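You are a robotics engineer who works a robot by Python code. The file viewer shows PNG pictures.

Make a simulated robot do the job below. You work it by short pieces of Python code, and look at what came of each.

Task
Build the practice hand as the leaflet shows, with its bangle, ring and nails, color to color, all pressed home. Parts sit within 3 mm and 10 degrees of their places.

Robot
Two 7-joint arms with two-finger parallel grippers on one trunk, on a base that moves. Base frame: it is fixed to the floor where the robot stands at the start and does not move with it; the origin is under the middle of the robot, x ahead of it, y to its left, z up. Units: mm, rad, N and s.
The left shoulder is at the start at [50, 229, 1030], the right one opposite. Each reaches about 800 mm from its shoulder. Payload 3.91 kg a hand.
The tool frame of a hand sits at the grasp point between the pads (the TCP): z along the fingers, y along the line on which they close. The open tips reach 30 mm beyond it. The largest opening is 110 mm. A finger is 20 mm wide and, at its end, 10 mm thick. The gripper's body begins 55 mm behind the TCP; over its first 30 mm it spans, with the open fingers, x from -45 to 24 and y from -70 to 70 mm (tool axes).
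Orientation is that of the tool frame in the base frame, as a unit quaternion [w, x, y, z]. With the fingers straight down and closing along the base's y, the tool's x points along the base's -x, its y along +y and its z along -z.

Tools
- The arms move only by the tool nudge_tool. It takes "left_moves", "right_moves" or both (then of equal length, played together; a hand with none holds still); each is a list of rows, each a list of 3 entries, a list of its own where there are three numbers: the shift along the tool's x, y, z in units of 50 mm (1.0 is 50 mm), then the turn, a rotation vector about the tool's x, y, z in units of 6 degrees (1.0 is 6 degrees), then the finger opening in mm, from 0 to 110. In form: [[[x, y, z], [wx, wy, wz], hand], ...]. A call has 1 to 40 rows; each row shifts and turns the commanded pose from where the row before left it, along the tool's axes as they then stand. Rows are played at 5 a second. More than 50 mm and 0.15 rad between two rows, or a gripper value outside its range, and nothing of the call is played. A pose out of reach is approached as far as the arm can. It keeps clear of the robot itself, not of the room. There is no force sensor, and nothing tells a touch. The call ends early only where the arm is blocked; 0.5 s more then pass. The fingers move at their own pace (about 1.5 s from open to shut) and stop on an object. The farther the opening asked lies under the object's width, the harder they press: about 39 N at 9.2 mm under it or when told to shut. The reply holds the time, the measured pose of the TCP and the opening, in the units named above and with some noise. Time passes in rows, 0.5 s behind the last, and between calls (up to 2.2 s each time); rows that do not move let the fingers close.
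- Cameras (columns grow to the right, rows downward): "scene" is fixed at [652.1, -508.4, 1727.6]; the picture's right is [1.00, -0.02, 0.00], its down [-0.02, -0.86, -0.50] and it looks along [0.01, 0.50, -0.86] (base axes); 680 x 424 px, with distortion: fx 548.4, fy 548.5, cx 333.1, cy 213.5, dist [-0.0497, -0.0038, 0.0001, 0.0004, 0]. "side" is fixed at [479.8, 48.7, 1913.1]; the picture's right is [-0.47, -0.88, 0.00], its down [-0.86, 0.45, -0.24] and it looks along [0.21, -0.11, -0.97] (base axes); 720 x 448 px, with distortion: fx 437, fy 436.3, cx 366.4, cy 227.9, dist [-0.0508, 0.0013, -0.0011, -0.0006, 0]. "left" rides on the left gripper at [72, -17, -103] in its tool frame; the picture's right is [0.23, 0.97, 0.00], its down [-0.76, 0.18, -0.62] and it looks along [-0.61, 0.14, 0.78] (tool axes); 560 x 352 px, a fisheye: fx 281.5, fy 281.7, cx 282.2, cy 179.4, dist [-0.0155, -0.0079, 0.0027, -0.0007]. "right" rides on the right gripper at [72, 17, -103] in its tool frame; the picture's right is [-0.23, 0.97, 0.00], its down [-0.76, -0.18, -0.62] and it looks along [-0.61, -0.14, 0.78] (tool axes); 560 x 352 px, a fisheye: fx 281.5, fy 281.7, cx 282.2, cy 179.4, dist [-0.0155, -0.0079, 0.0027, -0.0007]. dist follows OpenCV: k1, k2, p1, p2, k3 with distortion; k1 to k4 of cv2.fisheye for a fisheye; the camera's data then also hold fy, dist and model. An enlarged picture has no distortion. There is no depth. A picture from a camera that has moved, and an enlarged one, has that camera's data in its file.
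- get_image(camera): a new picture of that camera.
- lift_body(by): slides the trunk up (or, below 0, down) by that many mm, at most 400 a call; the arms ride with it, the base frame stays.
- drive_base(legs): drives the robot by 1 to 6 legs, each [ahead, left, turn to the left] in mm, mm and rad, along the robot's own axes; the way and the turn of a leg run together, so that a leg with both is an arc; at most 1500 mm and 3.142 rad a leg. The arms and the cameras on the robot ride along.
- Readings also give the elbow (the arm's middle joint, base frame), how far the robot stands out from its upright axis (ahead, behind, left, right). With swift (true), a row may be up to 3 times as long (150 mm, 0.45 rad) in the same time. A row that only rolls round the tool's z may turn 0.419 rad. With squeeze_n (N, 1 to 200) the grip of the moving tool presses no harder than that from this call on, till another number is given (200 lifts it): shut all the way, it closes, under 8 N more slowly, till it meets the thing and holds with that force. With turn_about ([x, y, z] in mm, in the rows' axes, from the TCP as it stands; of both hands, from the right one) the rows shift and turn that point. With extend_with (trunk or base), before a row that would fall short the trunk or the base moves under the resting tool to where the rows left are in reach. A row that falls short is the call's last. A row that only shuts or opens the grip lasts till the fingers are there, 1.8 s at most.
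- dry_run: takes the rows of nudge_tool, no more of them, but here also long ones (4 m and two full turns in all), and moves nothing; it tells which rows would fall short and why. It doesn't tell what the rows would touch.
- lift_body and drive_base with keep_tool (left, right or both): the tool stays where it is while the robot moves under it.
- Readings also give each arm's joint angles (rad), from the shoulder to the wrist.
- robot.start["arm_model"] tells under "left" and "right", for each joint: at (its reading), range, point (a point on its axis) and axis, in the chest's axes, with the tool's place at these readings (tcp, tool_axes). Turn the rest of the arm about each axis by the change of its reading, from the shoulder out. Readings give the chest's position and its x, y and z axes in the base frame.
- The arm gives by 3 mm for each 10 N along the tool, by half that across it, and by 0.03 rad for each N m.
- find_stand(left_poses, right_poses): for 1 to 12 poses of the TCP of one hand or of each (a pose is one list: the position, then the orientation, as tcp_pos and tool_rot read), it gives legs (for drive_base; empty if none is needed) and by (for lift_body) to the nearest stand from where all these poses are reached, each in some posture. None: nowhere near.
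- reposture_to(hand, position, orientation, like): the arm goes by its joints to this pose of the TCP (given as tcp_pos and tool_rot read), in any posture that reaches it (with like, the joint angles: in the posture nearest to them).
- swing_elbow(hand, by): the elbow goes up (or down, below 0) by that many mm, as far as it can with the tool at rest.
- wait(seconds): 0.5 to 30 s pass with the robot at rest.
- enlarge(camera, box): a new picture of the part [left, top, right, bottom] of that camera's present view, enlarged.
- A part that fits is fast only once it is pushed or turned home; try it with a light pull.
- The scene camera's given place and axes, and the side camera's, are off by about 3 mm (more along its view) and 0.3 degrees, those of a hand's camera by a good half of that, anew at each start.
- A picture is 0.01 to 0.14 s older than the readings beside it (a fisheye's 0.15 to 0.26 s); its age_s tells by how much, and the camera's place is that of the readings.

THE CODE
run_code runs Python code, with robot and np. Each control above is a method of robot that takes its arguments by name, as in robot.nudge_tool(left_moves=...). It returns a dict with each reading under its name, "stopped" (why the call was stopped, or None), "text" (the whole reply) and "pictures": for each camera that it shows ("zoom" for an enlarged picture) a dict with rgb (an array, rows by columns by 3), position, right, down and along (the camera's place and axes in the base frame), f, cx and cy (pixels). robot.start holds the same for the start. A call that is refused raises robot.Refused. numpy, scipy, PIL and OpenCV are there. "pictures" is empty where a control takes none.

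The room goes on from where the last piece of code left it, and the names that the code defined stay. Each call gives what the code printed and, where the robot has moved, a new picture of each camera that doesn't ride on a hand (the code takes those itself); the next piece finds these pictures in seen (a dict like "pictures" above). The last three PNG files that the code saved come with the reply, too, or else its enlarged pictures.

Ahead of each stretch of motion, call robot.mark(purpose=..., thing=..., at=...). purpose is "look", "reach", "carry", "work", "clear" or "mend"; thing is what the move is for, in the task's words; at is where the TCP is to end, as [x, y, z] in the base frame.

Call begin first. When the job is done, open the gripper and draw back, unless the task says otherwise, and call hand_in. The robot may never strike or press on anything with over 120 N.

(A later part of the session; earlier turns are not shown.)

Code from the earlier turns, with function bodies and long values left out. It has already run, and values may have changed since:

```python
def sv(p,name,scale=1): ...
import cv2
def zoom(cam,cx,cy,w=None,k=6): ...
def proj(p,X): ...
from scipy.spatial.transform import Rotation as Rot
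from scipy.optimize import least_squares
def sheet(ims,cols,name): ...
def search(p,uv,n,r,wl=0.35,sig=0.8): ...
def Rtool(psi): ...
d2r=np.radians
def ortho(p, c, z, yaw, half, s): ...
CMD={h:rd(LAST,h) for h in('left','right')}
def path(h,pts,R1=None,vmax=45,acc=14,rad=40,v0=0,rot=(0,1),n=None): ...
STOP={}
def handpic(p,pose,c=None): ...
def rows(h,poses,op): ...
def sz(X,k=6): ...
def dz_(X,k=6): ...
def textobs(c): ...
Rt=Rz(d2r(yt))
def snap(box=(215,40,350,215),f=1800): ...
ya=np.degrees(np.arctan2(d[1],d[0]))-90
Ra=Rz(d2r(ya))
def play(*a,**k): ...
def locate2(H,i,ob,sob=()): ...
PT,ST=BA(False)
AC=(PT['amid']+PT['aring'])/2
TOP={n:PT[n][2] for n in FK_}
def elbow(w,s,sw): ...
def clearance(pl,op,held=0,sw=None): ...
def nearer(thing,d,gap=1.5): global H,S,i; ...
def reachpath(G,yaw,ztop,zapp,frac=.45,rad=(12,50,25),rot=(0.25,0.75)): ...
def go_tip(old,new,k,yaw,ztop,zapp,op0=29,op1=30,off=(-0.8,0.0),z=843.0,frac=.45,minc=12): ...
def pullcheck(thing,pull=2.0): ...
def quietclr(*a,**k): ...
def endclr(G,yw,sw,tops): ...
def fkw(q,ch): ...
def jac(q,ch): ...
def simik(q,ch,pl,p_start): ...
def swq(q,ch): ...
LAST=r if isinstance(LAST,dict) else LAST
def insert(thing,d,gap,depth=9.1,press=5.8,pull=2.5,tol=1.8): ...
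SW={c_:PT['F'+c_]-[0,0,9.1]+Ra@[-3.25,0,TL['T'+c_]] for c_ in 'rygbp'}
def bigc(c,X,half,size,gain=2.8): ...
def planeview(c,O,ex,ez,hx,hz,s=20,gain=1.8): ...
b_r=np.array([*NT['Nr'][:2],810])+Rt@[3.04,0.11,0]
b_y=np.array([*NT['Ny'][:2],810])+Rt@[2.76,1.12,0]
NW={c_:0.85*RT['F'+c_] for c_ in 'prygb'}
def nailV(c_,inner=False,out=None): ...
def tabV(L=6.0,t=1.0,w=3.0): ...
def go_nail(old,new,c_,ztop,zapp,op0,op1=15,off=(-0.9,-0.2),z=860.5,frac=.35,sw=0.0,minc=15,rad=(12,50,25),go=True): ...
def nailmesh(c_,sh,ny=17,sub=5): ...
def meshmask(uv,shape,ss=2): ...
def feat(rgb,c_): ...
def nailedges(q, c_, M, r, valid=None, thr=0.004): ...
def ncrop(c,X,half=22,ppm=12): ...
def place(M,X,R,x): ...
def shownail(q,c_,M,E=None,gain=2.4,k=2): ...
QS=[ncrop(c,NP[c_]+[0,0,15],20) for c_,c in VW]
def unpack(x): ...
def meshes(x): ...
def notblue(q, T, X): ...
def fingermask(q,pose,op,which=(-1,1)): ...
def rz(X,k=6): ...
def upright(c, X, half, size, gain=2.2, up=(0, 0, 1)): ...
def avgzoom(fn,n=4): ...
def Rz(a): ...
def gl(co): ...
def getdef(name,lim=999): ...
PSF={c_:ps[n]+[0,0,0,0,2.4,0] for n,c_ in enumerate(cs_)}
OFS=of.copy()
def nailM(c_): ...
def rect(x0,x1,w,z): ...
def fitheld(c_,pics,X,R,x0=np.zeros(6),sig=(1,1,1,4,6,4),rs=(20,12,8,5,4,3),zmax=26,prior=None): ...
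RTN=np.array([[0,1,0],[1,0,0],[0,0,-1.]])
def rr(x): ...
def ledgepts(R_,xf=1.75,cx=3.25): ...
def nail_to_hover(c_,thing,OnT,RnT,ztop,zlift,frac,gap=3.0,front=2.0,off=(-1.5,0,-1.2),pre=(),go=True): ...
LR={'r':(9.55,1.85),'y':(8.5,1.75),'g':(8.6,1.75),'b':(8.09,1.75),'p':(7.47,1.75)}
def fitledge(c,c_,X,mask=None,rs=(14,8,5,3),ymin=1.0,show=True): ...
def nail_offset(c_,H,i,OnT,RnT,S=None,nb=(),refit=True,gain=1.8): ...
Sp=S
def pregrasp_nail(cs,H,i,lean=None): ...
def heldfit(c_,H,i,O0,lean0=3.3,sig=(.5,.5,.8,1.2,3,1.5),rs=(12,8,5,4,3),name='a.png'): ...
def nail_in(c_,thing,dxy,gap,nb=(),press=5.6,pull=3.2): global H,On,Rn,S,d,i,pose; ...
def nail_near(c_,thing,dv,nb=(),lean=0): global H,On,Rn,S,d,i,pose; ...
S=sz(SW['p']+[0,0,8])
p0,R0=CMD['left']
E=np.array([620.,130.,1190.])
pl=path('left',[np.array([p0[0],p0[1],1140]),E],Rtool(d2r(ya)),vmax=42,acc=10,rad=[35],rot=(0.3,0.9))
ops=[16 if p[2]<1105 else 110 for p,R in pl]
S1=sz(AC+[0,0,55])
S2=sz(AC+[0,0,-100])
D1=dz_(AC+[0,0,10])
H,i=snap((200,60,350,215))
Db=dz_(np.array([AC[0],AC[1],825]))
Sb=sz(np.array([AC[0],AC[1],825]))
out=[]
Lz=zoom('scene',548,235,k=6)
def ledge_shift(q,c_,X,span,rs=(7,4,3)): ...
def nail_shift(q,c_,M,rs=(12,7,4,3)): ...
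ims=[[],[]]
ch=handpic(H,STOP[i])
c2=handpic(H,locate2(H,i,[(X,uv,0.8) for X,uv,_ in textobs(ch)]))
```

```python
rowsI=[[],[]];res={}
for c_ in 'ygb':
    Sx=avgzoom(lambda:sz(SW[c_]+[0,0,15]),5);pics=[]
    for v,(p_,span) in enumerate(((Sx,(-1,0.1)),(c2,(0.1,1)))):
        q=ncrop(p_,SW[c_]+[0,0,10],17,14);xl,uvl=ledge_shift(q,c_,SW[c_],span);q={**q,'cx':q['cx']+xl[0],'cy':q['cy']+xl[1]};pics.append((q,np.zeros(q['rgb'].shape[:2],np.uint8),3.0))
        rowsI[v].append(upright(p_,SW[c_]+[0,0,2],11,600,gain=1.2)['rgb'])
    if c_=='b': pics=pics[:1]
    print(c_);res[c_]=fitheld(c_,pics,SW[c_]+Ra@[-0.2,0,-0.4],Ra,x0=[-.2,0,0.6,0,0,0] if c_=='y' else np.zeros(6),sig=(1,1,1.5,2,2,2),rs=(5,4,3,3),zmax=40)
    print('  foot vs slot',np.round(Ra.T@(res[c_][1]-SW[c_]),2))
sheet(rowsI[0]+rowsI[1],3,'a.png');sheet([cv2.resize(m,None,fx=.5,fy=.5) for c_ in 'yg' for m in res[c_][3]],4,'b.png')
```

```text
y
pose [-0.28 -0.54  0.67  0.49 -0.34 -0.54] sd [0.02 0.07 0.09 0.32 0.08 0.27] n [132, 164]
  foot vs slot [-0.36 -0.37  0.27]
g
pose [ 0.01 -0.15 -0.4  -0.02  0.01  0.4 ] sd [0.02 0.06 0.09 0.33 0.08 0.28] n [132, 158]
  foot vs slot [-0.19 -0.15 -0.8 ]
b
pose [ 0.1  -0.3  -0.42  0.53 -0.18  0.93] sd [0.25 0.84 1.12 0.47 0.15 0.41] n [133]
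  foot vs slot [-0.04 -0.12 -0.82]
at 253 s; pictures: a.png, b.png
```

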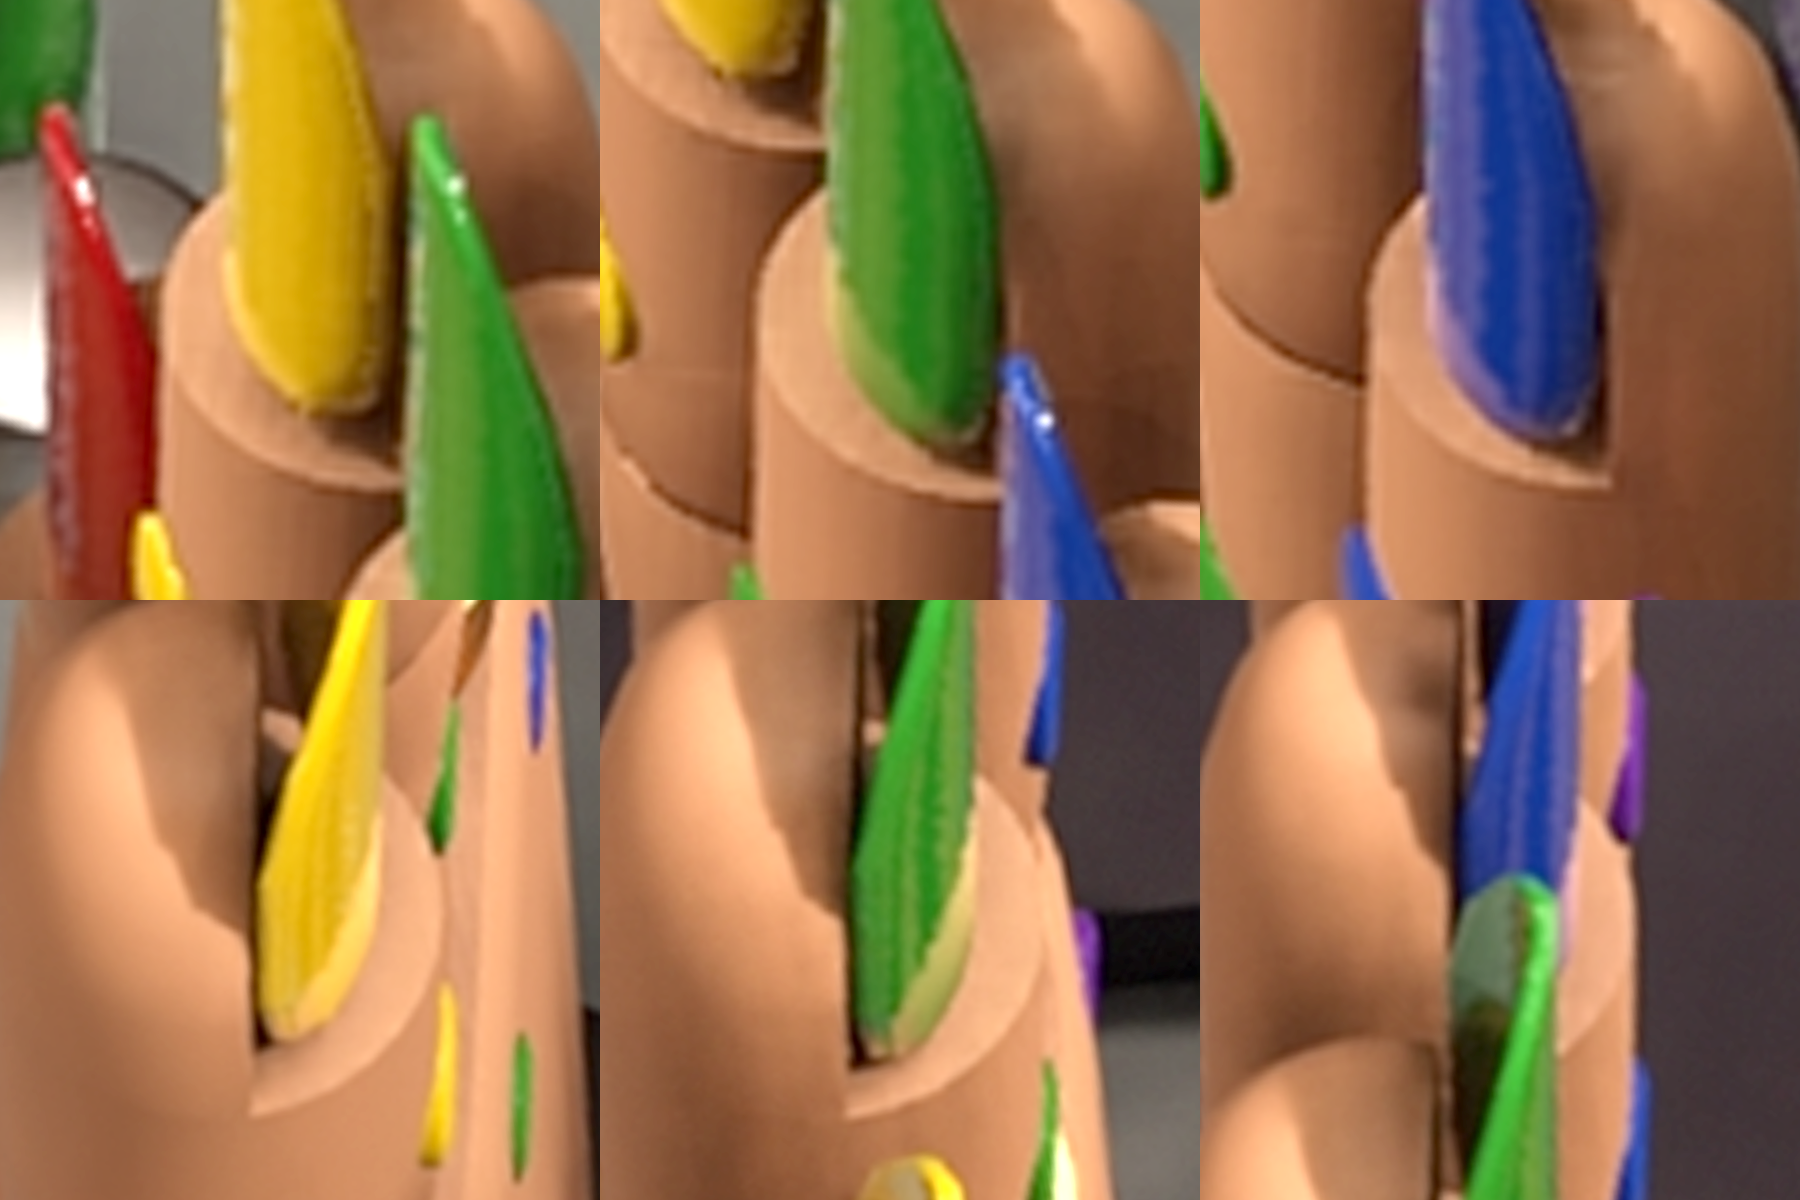

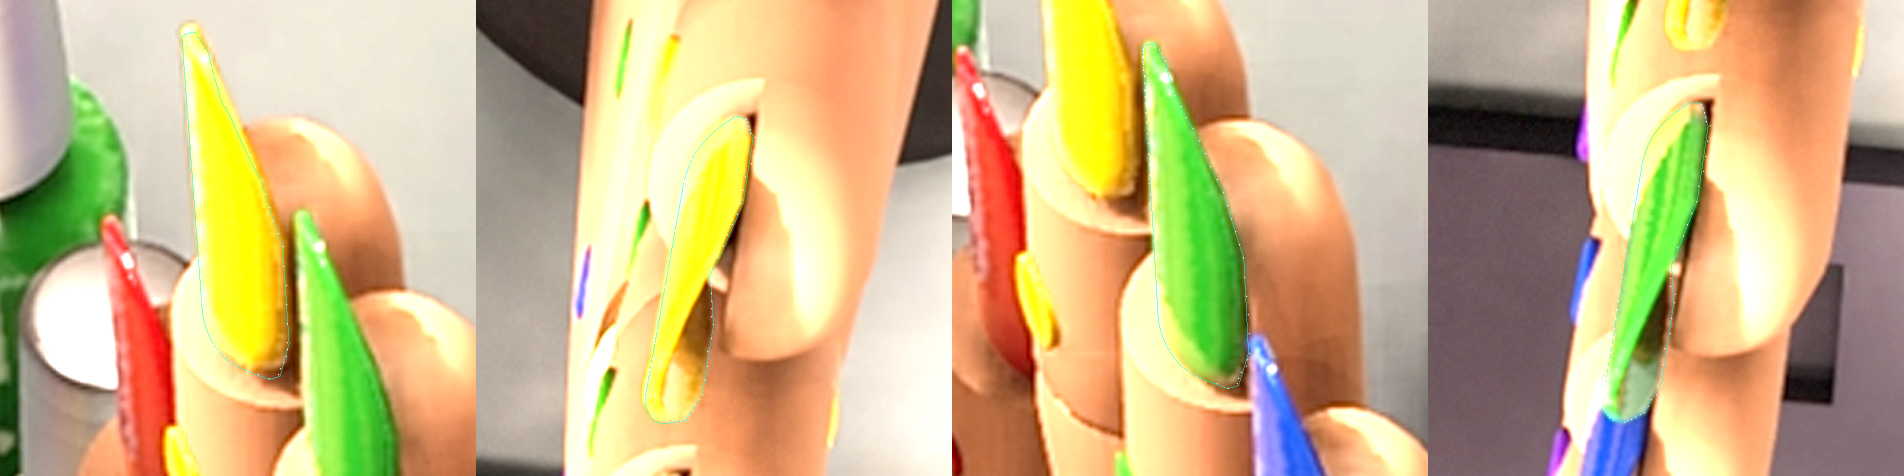

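```python
Hr,ir=snap((215,10,380,140));cr=handpic(Hr,(c2 and locate2(H,i,[(X,uv,0.8) for X,uv,_ in textobs(ch)])))
rowsI=[];fits=[]
for c_ in 'rp':
    Sx=avgzoom(lambda:sz(SW[c_]+[0,0,15]),5);pics=[]
    for v,(p_,span) in enumerate(((Sx,(-.75,0.3) if c_=='r' else (-1,0.1)),(cr,(0.1,1)))[:2 if c_=='r' else 1]):
        q=ncrop(p_,SW[c_]+[0,0,10],17,14);xl,uvl=ledge_shift(q,c_,SW[c_],span,rs=(5,3,3));print(c_,v,'ledge',np.round(xl/14,2));q={**q,'cx':q['cx']+xl[0],'cy':q['cy']+xl[1]};m=np.zeros(q['rgb'].shape[:2],np.uint8)
        if c_=='r' and v==0: m[215:,245:]=1
        pics.append((q,m,3.0));rowsI.append(upright(p_,SW[c_]+[0,0,2],11,600,gain=1.3)['rgb'])
    res[c_]=fitheld(c_,pics,SW[c_]+Ra@[-0.2,0,-0.4],Ra,sig=(1,1 if c_=='r' else .15,1.5,2 if c_=='r' else .3,2,2),rs=(5,4,3,3),zmax=40);print('  foot vs slot',np.round(Ra.T@(res[c_][1]-SW[c_]),2));fits+=[cv2.resize(m,(600,600)) for m in res[c_][3]]
sheet(rowsI+fits,3,'a.png')
out=[]
for X in(PT['Fy']-[0,0,25],PT['Fb']-[0,0,28],PT['Fp']-[0,0,22],PT['Fr']-[0,0,25]): out.append(upright(avgzoom(lambda:sz(X),4),X,24,600,gain=1.3)['rgb'])
out+=[upright(cr,PT['Fr']-[0,0,22],22,600,gain=1.3)['rgb'],upright(c2,PT['Fy']-[0,0,25],22,600,gain=1.3)['rgb']]
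sheet(out,3,'b.png')
```

```text
stop 89 true-cmd [-2.35  0.1  -0.12] yaw 18.27 tilt [-0.9  0.6]
hand fix [ 0.34 -0.13  0.03 -0.69 -1.71  0.35] res [ 0.2  0.2 -0.1 -0.1]
r 0 ledge [-0.15  0.1 ]
r 1 ledge [-0.47 -0.12]
pose [ 0.12  0.13  0.14 -0.77 -0.27  0.53] sd [0.01 0.06 0.12 0.27 0.07 0.26] n [117, 180]
  foot vs slot [ 0.02 -0.14 -0.26]
p 0 ledge [ 0.09 -0.01]
pose [-0.07 -0.01 -0.39 -0.01 -0.37  1.11] sd [0.05 0.15 0.25 0.25 0.13 0.49] n [135]
  foot vs slot [-0.14 -0.01 -0.79]
at 253 s; pictures: a.png, b.png
```

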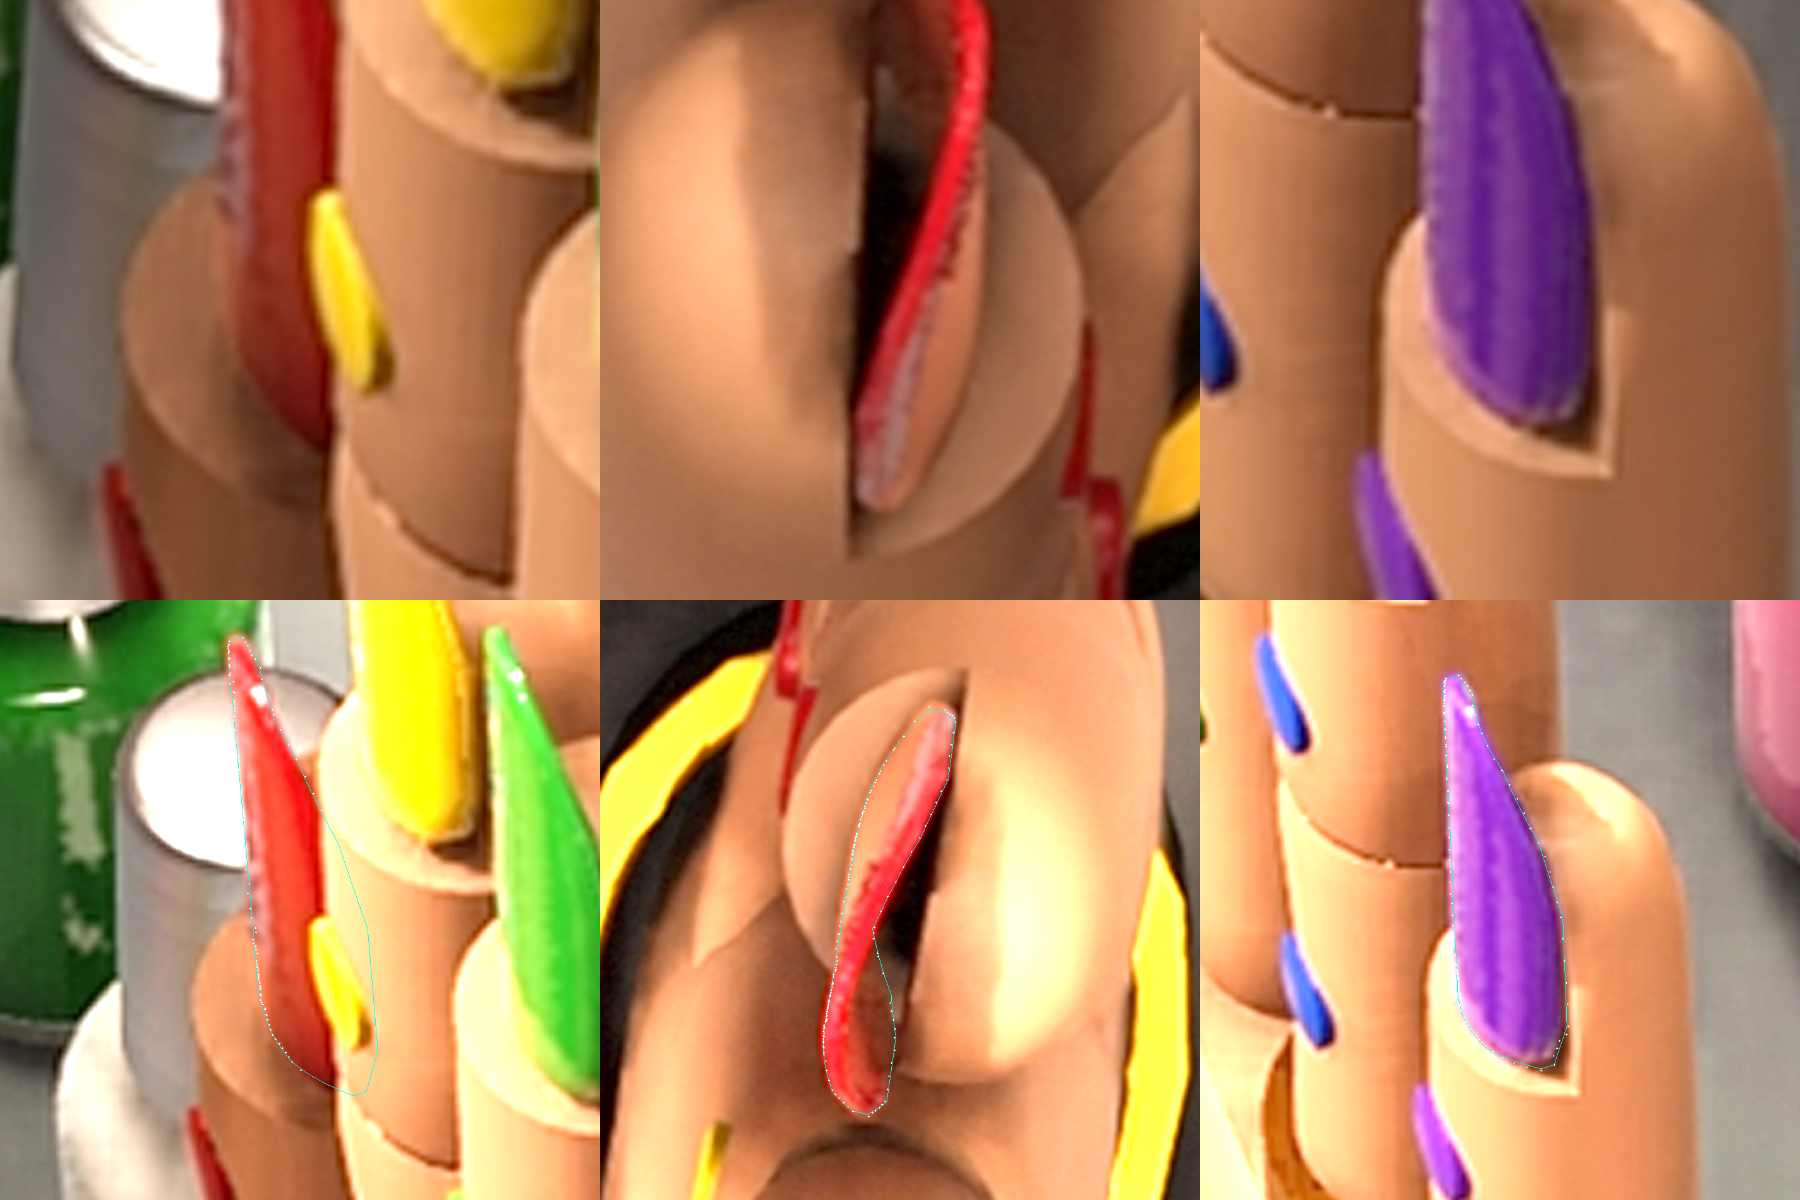

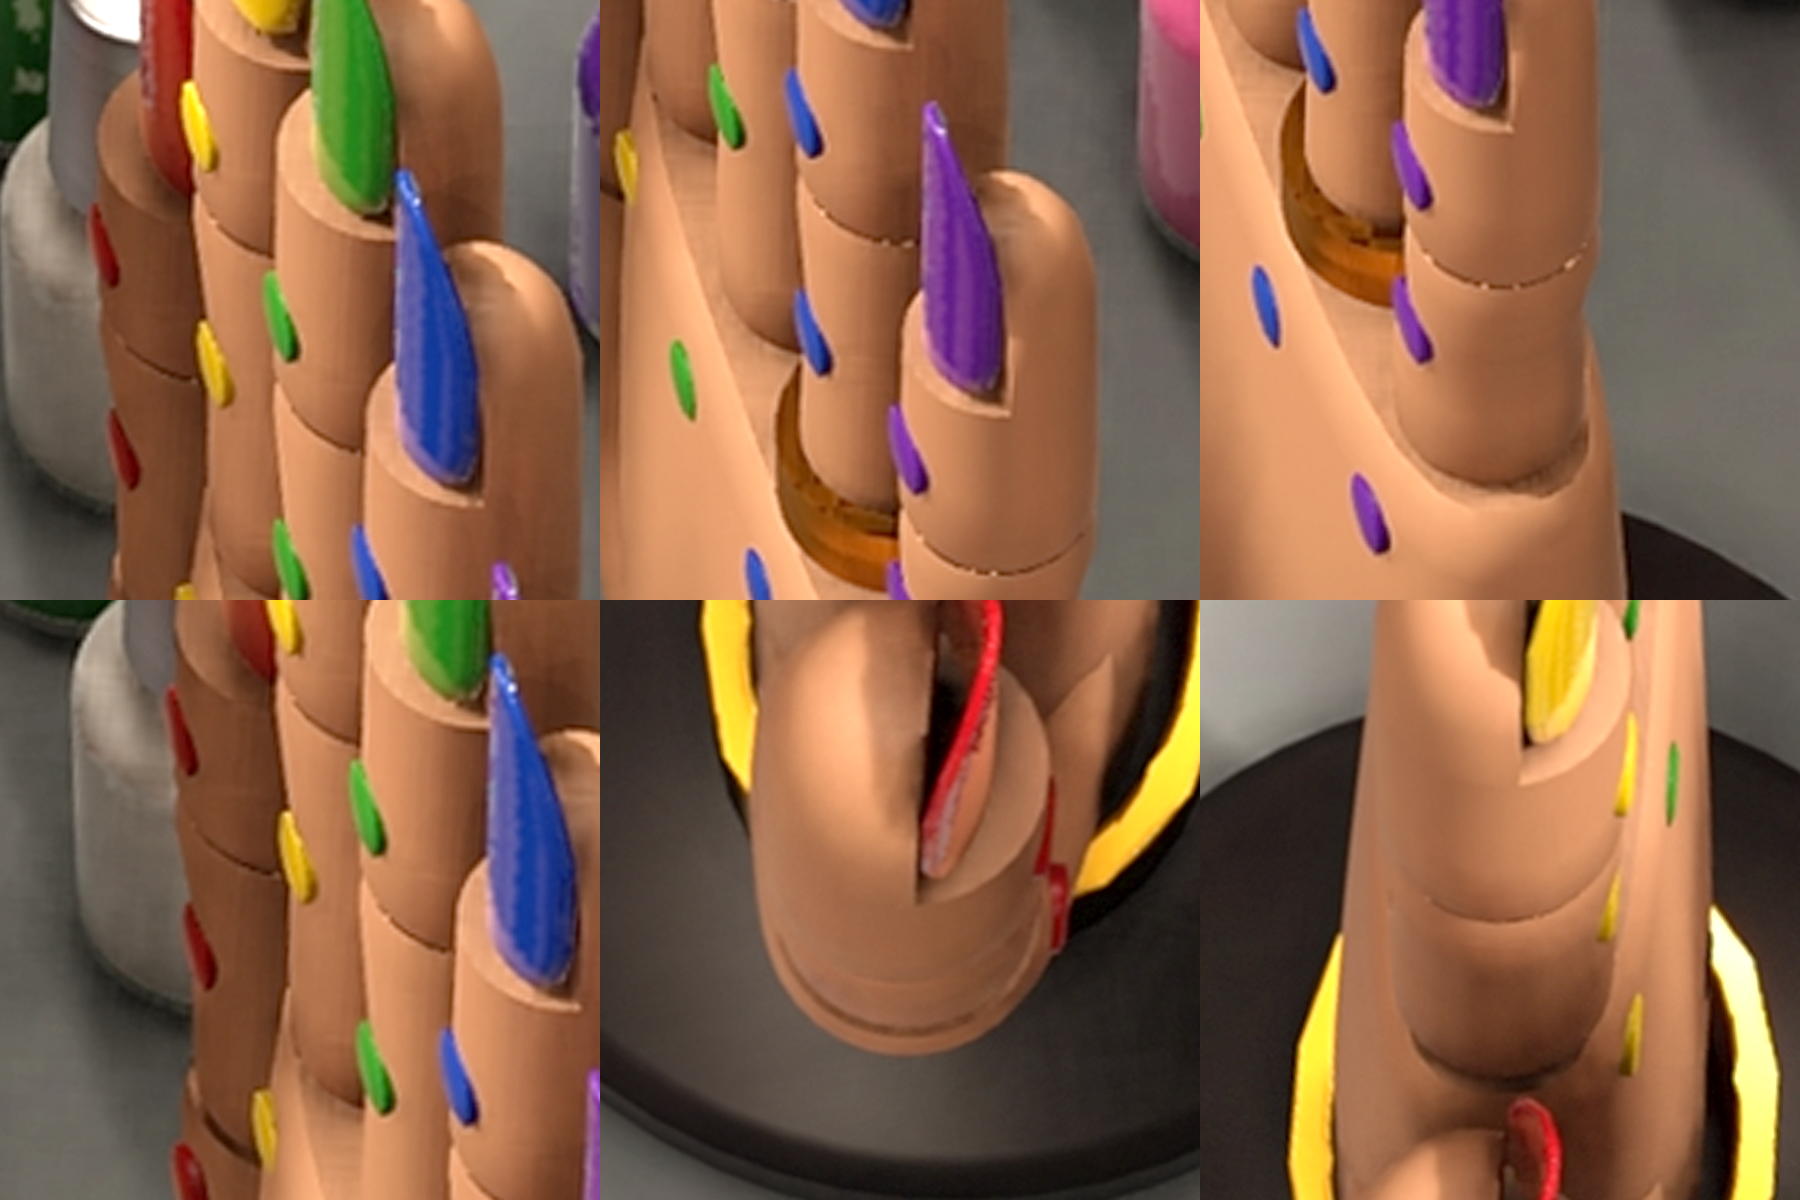

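```python
Sr_now=avgzoom(lambda:sz(SW['r']+[0,0,8]),5);Sp_now=avgzoom(lambda:sz(SW['p']+[0,0,8]),5)
out=[upright(p_,SW[c_]+[0,0,1],11,600,gain=g_)['rgb'] for p_,c_,g_ in((Sp,'r',2.0),(Sr_now,'r',1.8),(S,'p',1.5),(Sp_now,'p',1.3))]
for im in out:
    for y in range(0,600,50): cv2.line(im,(0,y),(12,y),(0,255,255),1);cv2.line(im,(588,y),(600,y),(0,255,255),1)
sheet(out,2,'a.png')
```

```text
at 253 s; pictures: a.png
```

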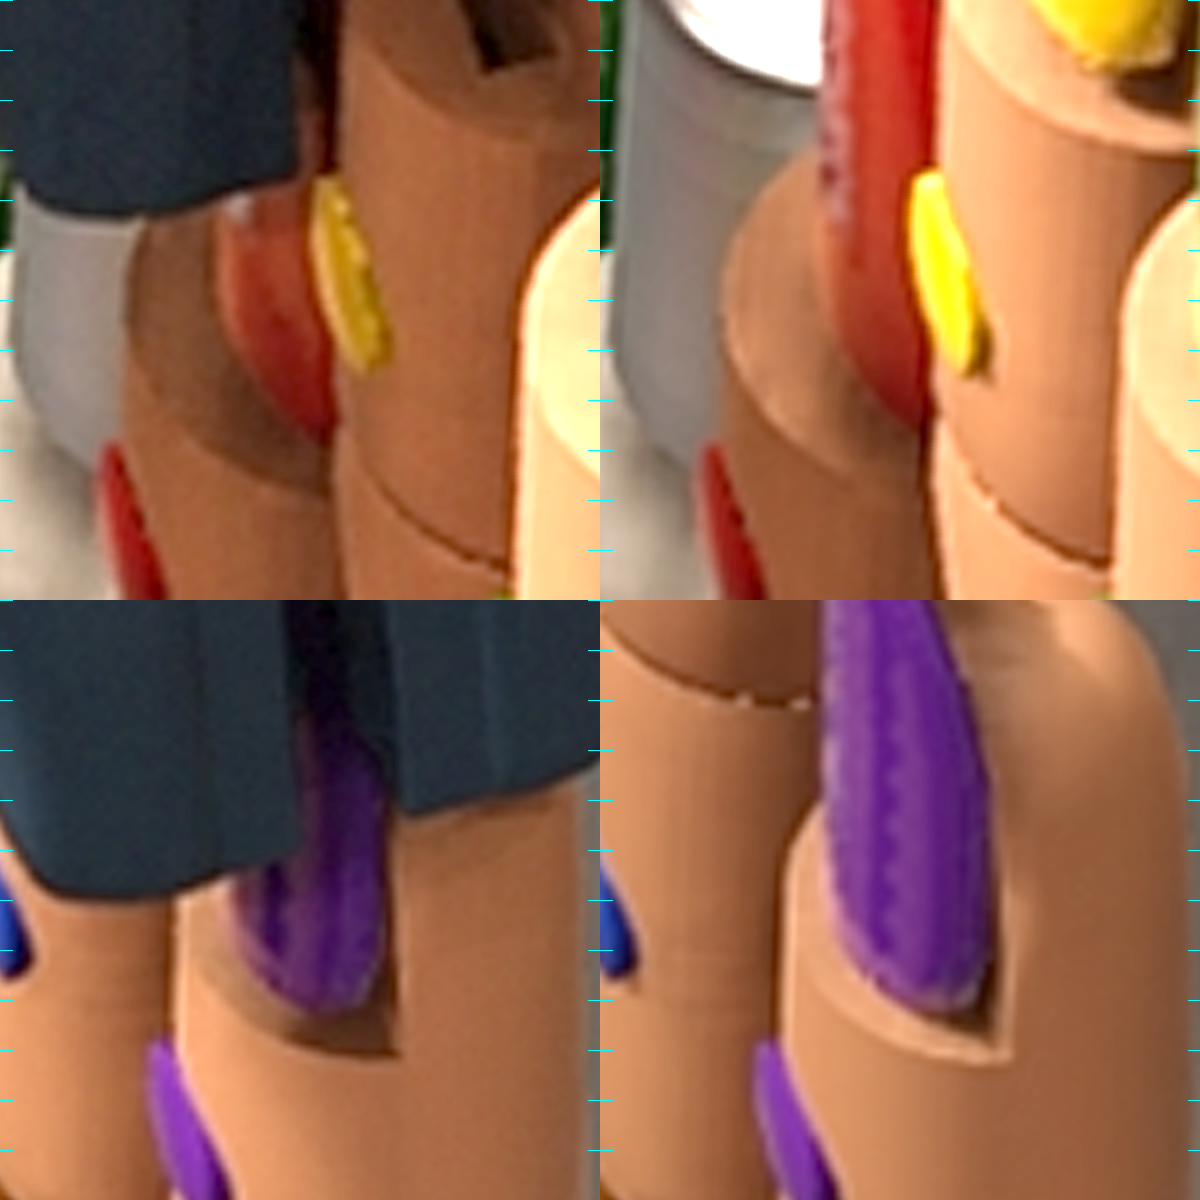

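```python
def ledge_fit2(q,c_,X,spans,rs=(6,4,3,3)):
    R0_=LR[c_][0];t=np.concatenate([np.radians(np.linspace(a,b,int(abs(b-a)/2.5))) for a,b in spans]);u=np.c_[np.cos(t),np.sin(t),0*t]@Ra.T;C=X+Ra@[3.25,0,0];x=np.array([0,0,R0_])
    for r_ in rs:
        uv=proj(q,C+x[2]*u)+x[:2];tg=proj(q,C+x[2]*u+np.cross([0,0,1],u)*.1)+x[:2]-uv;n=np.c_[tg[:,1],-tg[:,0]];n/=np.linalg.norm(n,axis=1)[:,None]
        e,g=search(q,uv,n,r_,1.0);w=np.clip(g/np.percentile(g,50),0,1)
        x=least_squares(lambda x:np.append(w*((proj(q,C+x[2]*u)+x[:2]-e)*n).sum(1),(x[2]-R0_)/0.15),x,loss='soft_l1',f_scale=.7).x
    return x,proj(q,C+x[2]*u)+x[:2]
ims=[];SZ={}
for c_ in 'rygbp':
    SZ[c_]=avgzoom(lambda:sz(SW[c_]+[0,0,12]),6);q=upright(SZ[c_],SW[c_]+[0,0,12],16,512,gain=1.4)
    x,uvl=ledge_fit2(q,c_,SW[c_],[(112,240)] if c_ in 'r' else [(125,245)]);q2={**q,'cx':q['cx']+x[0],'cy':q['cy']+x[1]}
    ap=proj(q2,SW[c_]+Ra@[-2.1,1.2,30.2]);F=nfeat(q['rgb'],c_);u0,v0=np.round(ap).astype(int);prof=F[v0-35:v0+35,u0-12:u0+12].max(1);hi=np.median(prof[-18:]);lo=np.median(prof[:8]);j=np.argmax(prof>(hi+lo)/2)
    print(c_,'ledge',np.round(x[:2]/16,2),'R %.2f'%x[2],'apex above model %.2f mm'%((ap[1]-(v0-35+j))/16))
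    im=q['rgb'].copy()
    for t in uvl: cv2.circle(im,tuple(np.round(t).astype(int)),1,(255,255,255),-1)
    cv2.line(im,(u0-40,v0),(u0-15,v0),(0,255,255),1);cv2.line(im,(u0+15,v0),(u0+40,v0),(0,255,255),1);ims.append(im[:,90:430])
sheet(ims,5,'a.png')
```

```text
r ledge [-0.19 -0.05] R 9.58 apex above model 1.23 mm
y ledge [-0.16 -0.12] R 8.26 apex above model 0.93 mm
g ledge [ 0.29 -0.08] R 8.79 apex above model 0.24 mm
b ledge [ 0.08 -0.05] R 8.14 apex above model 0.10 mm
p ledge [-0.22  0.01] R 7.36 apex above model 0.34 mm
at 253 s; pictures: a.png
```

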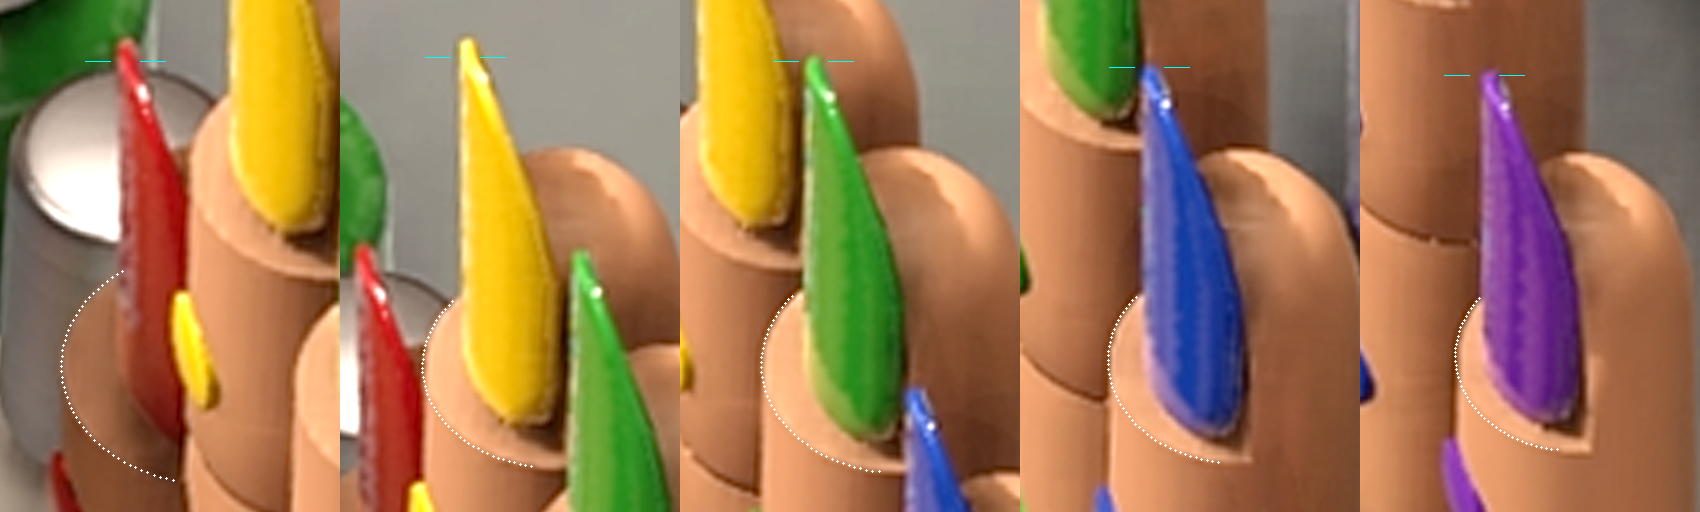

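```python
def fitlen(c_,views):
    M0=nailM(c_);Zm=M0.reshape(-1,3)[:,2];n=len(views);x=np.zeros(4+2*n);X=NPo[c_]
    def W(x):
        M=M0.copy();M[...,2]=0.65+(M[...,2]-0.65)*(1+x[0]/30.35);M[...,1]*=1+x[1]/NW[c_];return place(M,X,Rt,PSF[c_]+[0,0,0,x[2],x[3],0])
    for j,v in enumerate(views): x[4+2*j:6+2*j]=OFS[v]
    for r_ in(4,3,3):
        Es=[]
        for j,v in enumerate(views):
            q=QS[v];E=edges2({**q,'cx':q['cx']+x[4+2*j],'cy':q['cy']+x[5+2*j]},c_,W(x),r_);ok=(Zm[E[0]]>2.0)|(rear[v]==0);Es.append([e[ok] for e in E])
        s=least_squares(lambda x:np.concatenate([x[:4]/[2,.5,2,2]]+[((proj(QS[v],W(x).reshape(-1,3)[E[0]])+x[4+2*j:6+2*j]-E[1])*E[2]).sum(1)/1.0 for j,(v,E) in enumerate(zip(views,Es))]),x,loss='soft_l1');x=s.x
    print(c_,'longer by %.2f, wider by %.2f'%(x[0],x[1]),np.round(np.sqrt(np.diag(np.linalg.inv(s.jac.T@s.jac)))[:2],2));return x[:2]
NPo={c_:mid_ for c_,mid_ in zip('prygb',[(b_r+b_y)/2+Rt@[-1.2,38.0*n,0] for n in(-1.5,-.5,.5,1.5,2.5)])}
LN={c_:fitlen(c_,v) for c_,v in(('r',(0,1,2)),('y',(3,4,5)),('g',(6,7)),('b',(8,9)))}
ims=[]
for c_ in 'rygbp':
    q=upright(SZ[c_],SW[c_]+[0,0,3],9,540,gain=1.6);M=nailM(c_)@Ra.T+SW[c_]+Ra@[-0.2,0,-0.8]
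    qq=upright(SZ[c_],SW[c_]+[0,0,12],16,512,gain=1.4);x,_=ledge_fit2(qq,c_,SW[c_],[(112,240)] if c_ in 'r' else [(125,245)]);o=np.array([x[0]-(x[2]-LR[c_][0])*16,x[1]])*30/16
    q2={**q,'cx':q['cx']+o[0],'cy':q['cy']+o[1]};im=q['rgb'].copy();cs,_=cv2.findContours(meshmask(proj(q2,M.reshape(-1,3)).reshape(*M.shape[:3],2),im.shape[:2],1),cv2.RETR_EXTERNAL,cv2.CHAIN_APPROX_NONE)
    for t in cs[0][::6,0]: cv2.circle(im,tuple(t.tolist()),1,(0,255,255),-1)
    for t in proj(q2,ledgepts(*LR[c_])[0]@Ra.T+SW[c_]): cv2.circle(im,tuple(np.round(t).astype(int)),1,(255,255,255),-1)
    ims.append(im[:,40:430])
sheet(ims,5,'a.png')
```

```text
r longer by -0.07, wider by 0.05 [0.08 0.02]
y longer by 0.06, wider by 0.03 [0.07 0.01]
g longer by 0.12, wider by -0.03 [0.13 0.02]
b longer by 0.59, wider by -0.04 [0.4  0.04]
at 253 s; pictures: a.png
```

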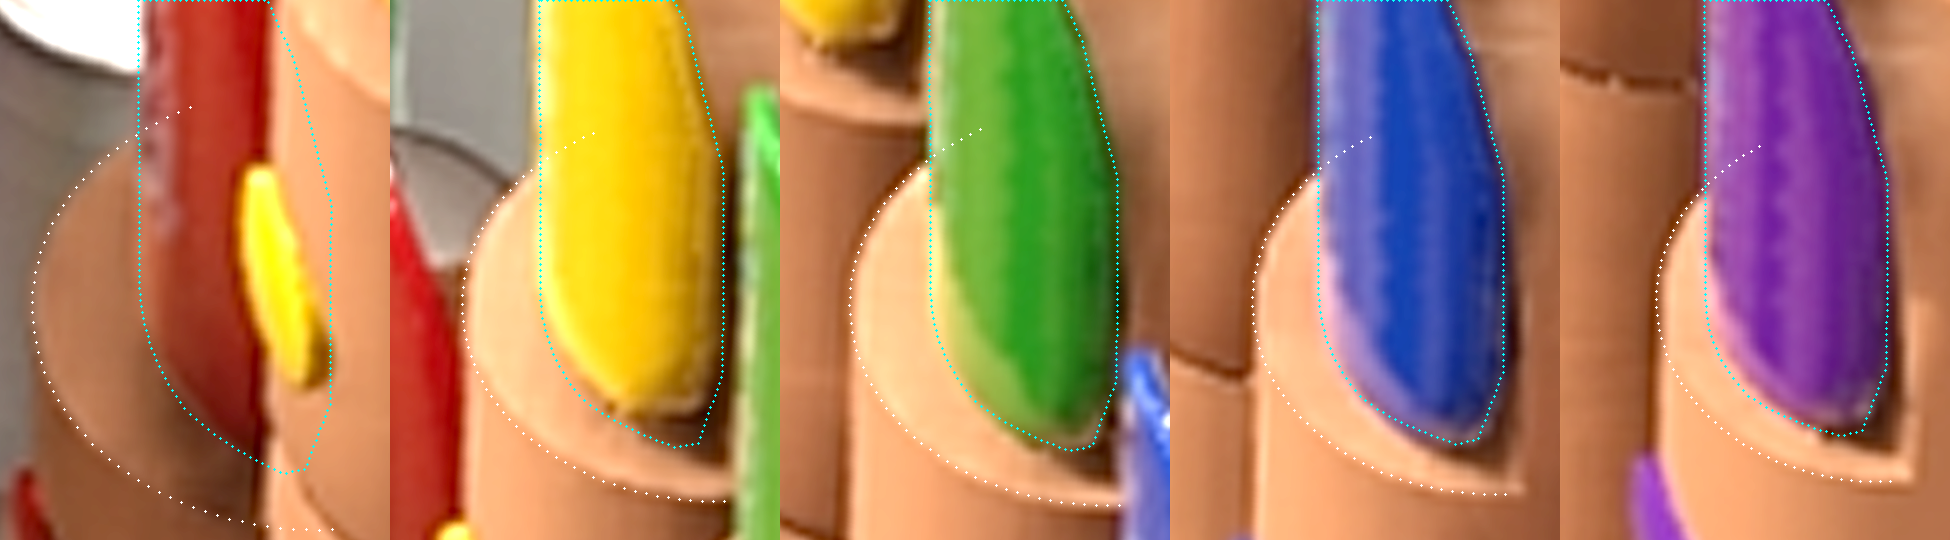

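```python
print(LAST['text'])
Z={c_:avgzoom(lambda:sz(SW[c_]+[0,0,12]),6) for c_ in 'rygbp'}
ims=[upright(Z[c_],SW[c_]+[0,0,10],22,440,gain=1.8)['rgb'] for c_ in 'rygbp']
sheet(ims,3,'a.png')
sv(robot.get_image(camera='scene')['pictures']['scene'],'b.png',2)
```

```text
clock: 253.1
left_tcp_pos: [617.7, 129.9, 1190.2]
left_tool_rot: [0.0, 0.586, 0.81, 0.0]
left_opening: 109.9
left_joint angles: [1.998, 1.141, -1.613, 2.313, 1.939, -1.707, -0.096]
left_elbow: [479.8, 392.5, 1335.1]
right_tcp_pos: [639.8, -539.5, 1158.9]
right_tool_rot: [0.001, -0.018, 1.0, 0.001]
right_opening: 109.8
right_joint angles: [2.196, 1.682, -1.883, 2.096, -1.47, 1.871, -2.702]
right_elbow: [376.3, -651.6, 1259.5]
left joints allow a turn about the tool's z of: [2.967, -3.142]
trunk travel left (down, up): [-491.0, 12.0]
robot x, y, heading: [317.1, -116.5, 0.036]
stands out: [381.0, 295.0, 561.0, 599.0]
chest position: [316.4, -114.8, 1272.8]
chest axes: [[0.9993, 0.0367, 0.0], [-0.0367, 0.9993, 0.0], [0.0, 0.0, 1.0]]
at 253 s; pictures: a.png, b.png
```

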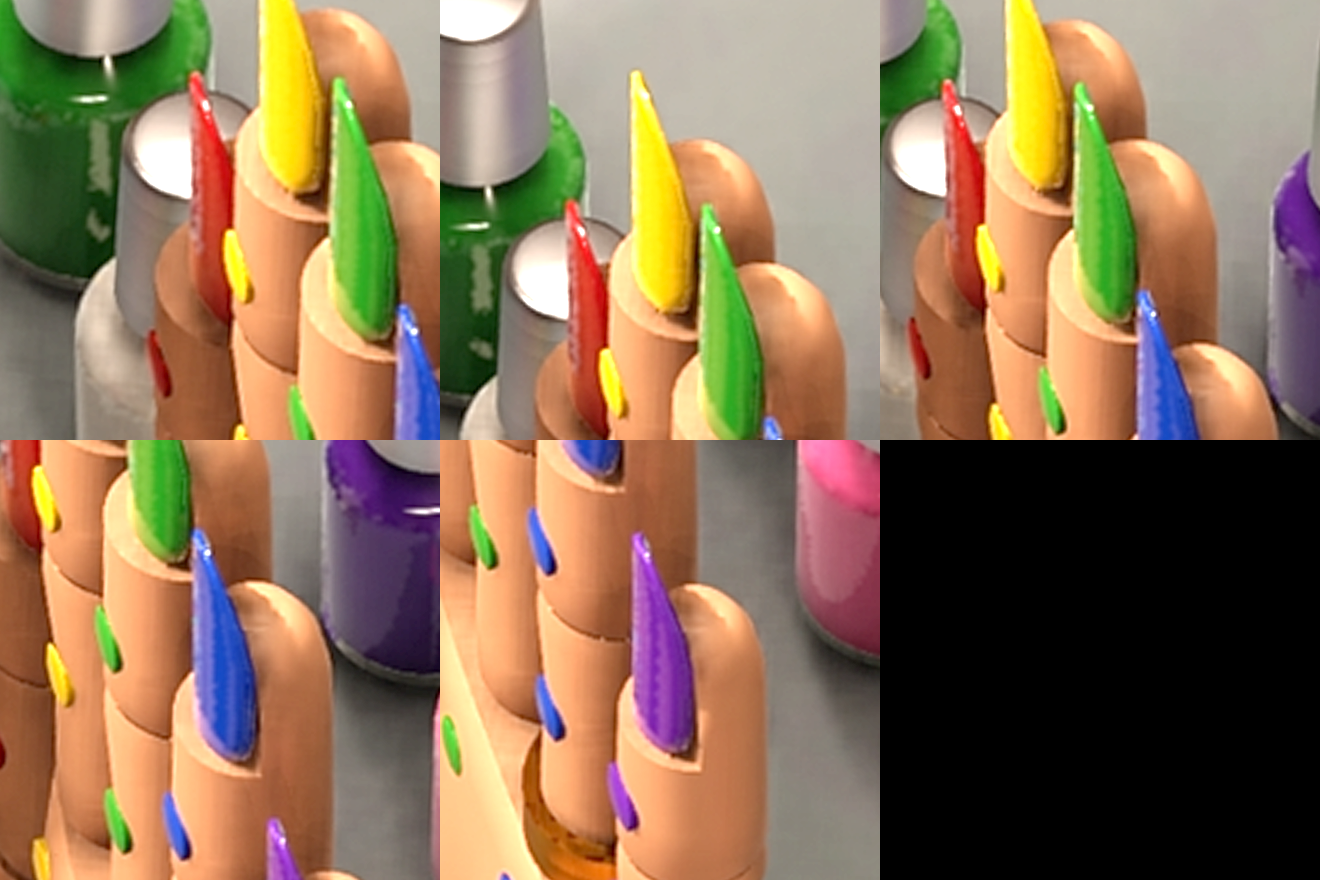

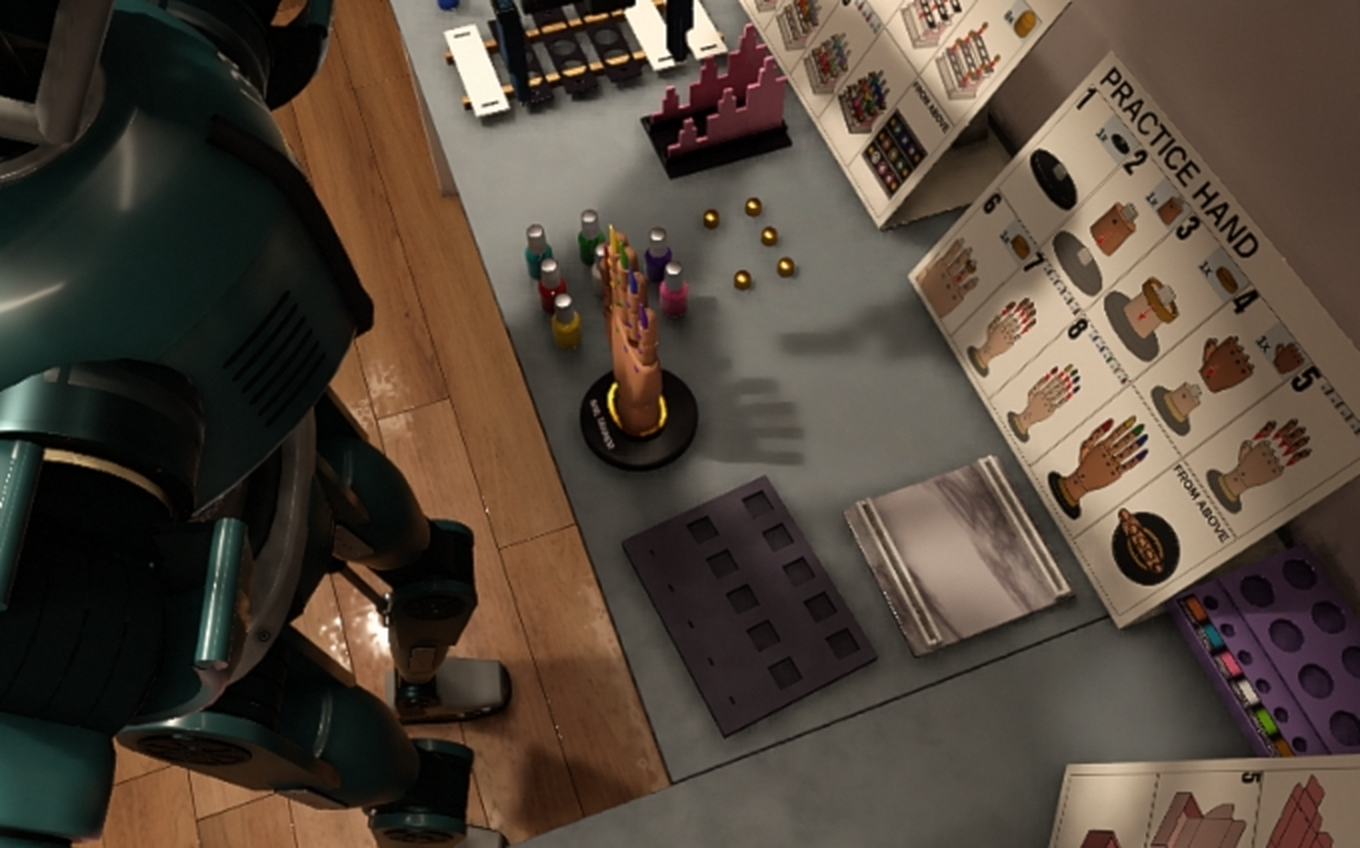

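```python
RnT0=RTN@Rot.from_rotvec(np.radians([0,3.3,0])).as_matrix();R1=Ra@RnT0.T
foot=SW['y']+Ra@[-0.2,0,0.3];G=foot-R1@np.array([0,-0.7,49.6]);print('true grasp',G,np.round(R1,3))
Gc=G-Ra@np.array([-1.0,0,-1.0]);print('cmd',Gc)
hov=Gc+[0,0,15]
p0=CMD['left'][0]
pl=path('left',[np.array([hov[0],hov[1],1140.]),hov],R1,vmax=35,acc=7,rad=35,rot=(0,0.7))
print([np.round(p).astype(int).tolist() for p,R in pl])
ops=list(np.maximum(15,110-(np.arange(len(pl))+1)*19.));print(ops)
clearance(pl[:-2],40);clearance(pl,15)
```

```text
true grasp [ 621.305   74.01  1070.508] [[-0.313  0.948  0.055]
 [ 0.95   0.312  0.018]
 [ 0.     0.058 -0.998]]
cmd [ 622.255   74.322 1071.508]
[[620, 127, 1187], [620, 120, 1181], [621, 109, 1171], [621, 94, 1157], [622, 80, 1135], [622, 75, 1115], [622, 74, 1100], [622, 74, 1090], [622, 74, 1087]]
[np.float64(91.0), np.float64(72.0), np.float64(53.0), np.float64(34.0), np.float64(15.0), np.float64(15.0), np.float64(15.0), np.float64(15.0), np.float64(15.0)]
clearance {'camera': (161, [622, 74, 1100]), 'body': (89, [622, 74, 1100]), 'fingers': (18, [622, 74, 1100]), 'forearm': (190, [622, 74, 1100]), 'upper': (278, [622, 74, 1100]), 'elbow': (310, [622, 74, 1100])}
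clearance {'camera': (149, [622, 74, 1087]), 'body': (76, [622, 74, 1087]), 'fingers': (3, [622, 74, 1087]), 'forearm': (177, [622, 74, 1087]), 'upper': (276, [622, 74, 1087]), 'elbow': (306, [622, 74, 1087])}
at 253 s; pictures: none, as the robot has not moved
```

```python
robot.mark(purpose='mend',thing='yellow nail (stands 1 mm proud): grip it to press it home',at=list(map(float,Gc)))
r=play(pl+[pl[-1]]*2,ops+[15,15])
H,i=snap((170,10,380,235));S=sz(SW['y']+[0,0,20])
c=handpic(H,STOP[i]);ob=[(X,uv,0.8) for X,uv,_ in textobs(c)];print(len(ob))
ps=locate2(H,i,ob) if ob else STOP[i];c=handpic(H,ps)
X0=SW['y']+Ra@[-0.2,0,0.3]
q=ncrop(c,X0+[0,0,14],26);m=cv2.dilate(fingermask(q,ps,LAST['left_opening']),np.ones((5,5)))
xh,On,Rn,ims=fitheld('y',[(q,m,2.0)],X0,Ra,sig=(1,1,.3,.5,.8,.5),rs=(16,12,8,5,4,3),zmax=32)
print('foot in tool',np.round(ps[1].T@(On-ps[0]),2),'true-cmd',np.round(Ra.T@(ps[0]-CMD['left'][0]),2))
sheet(ims,1,'a.png');sv(H,'b.png');sv(upright(S,SW['y']+[0,0,25],30,700,gain=1.8),'c.png')
```

```text
t 255.4 cmd [ 622.25   74.32 1086.51] meas-cmd [-0.15 -1.02 -2.11] rot [-2.4  1.4  3.1] open 15.6 stop None
stop 90 true-cmd [-0.17 -0.35 -2.09] yaw 18.39 tilt [53.3 15.8]
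2
hand fix [-0.05  0.17 -0.04  0.66  0.16 -0.27] res [ 0.2  0.  -0.2 -0.1]
pose [ 0.28  0.34 -0.23 -4.15  0.28 -0.56] sd [0.1  0.29 0.56 0.31 0.11 0.41] n [155]
foot in tool [-0.94 -1.95 63.6 ] true-cmd [-0.26 -0.1  -2.13]
at 255 s; pictures: scene, side, a.png, b.png, c.png
```

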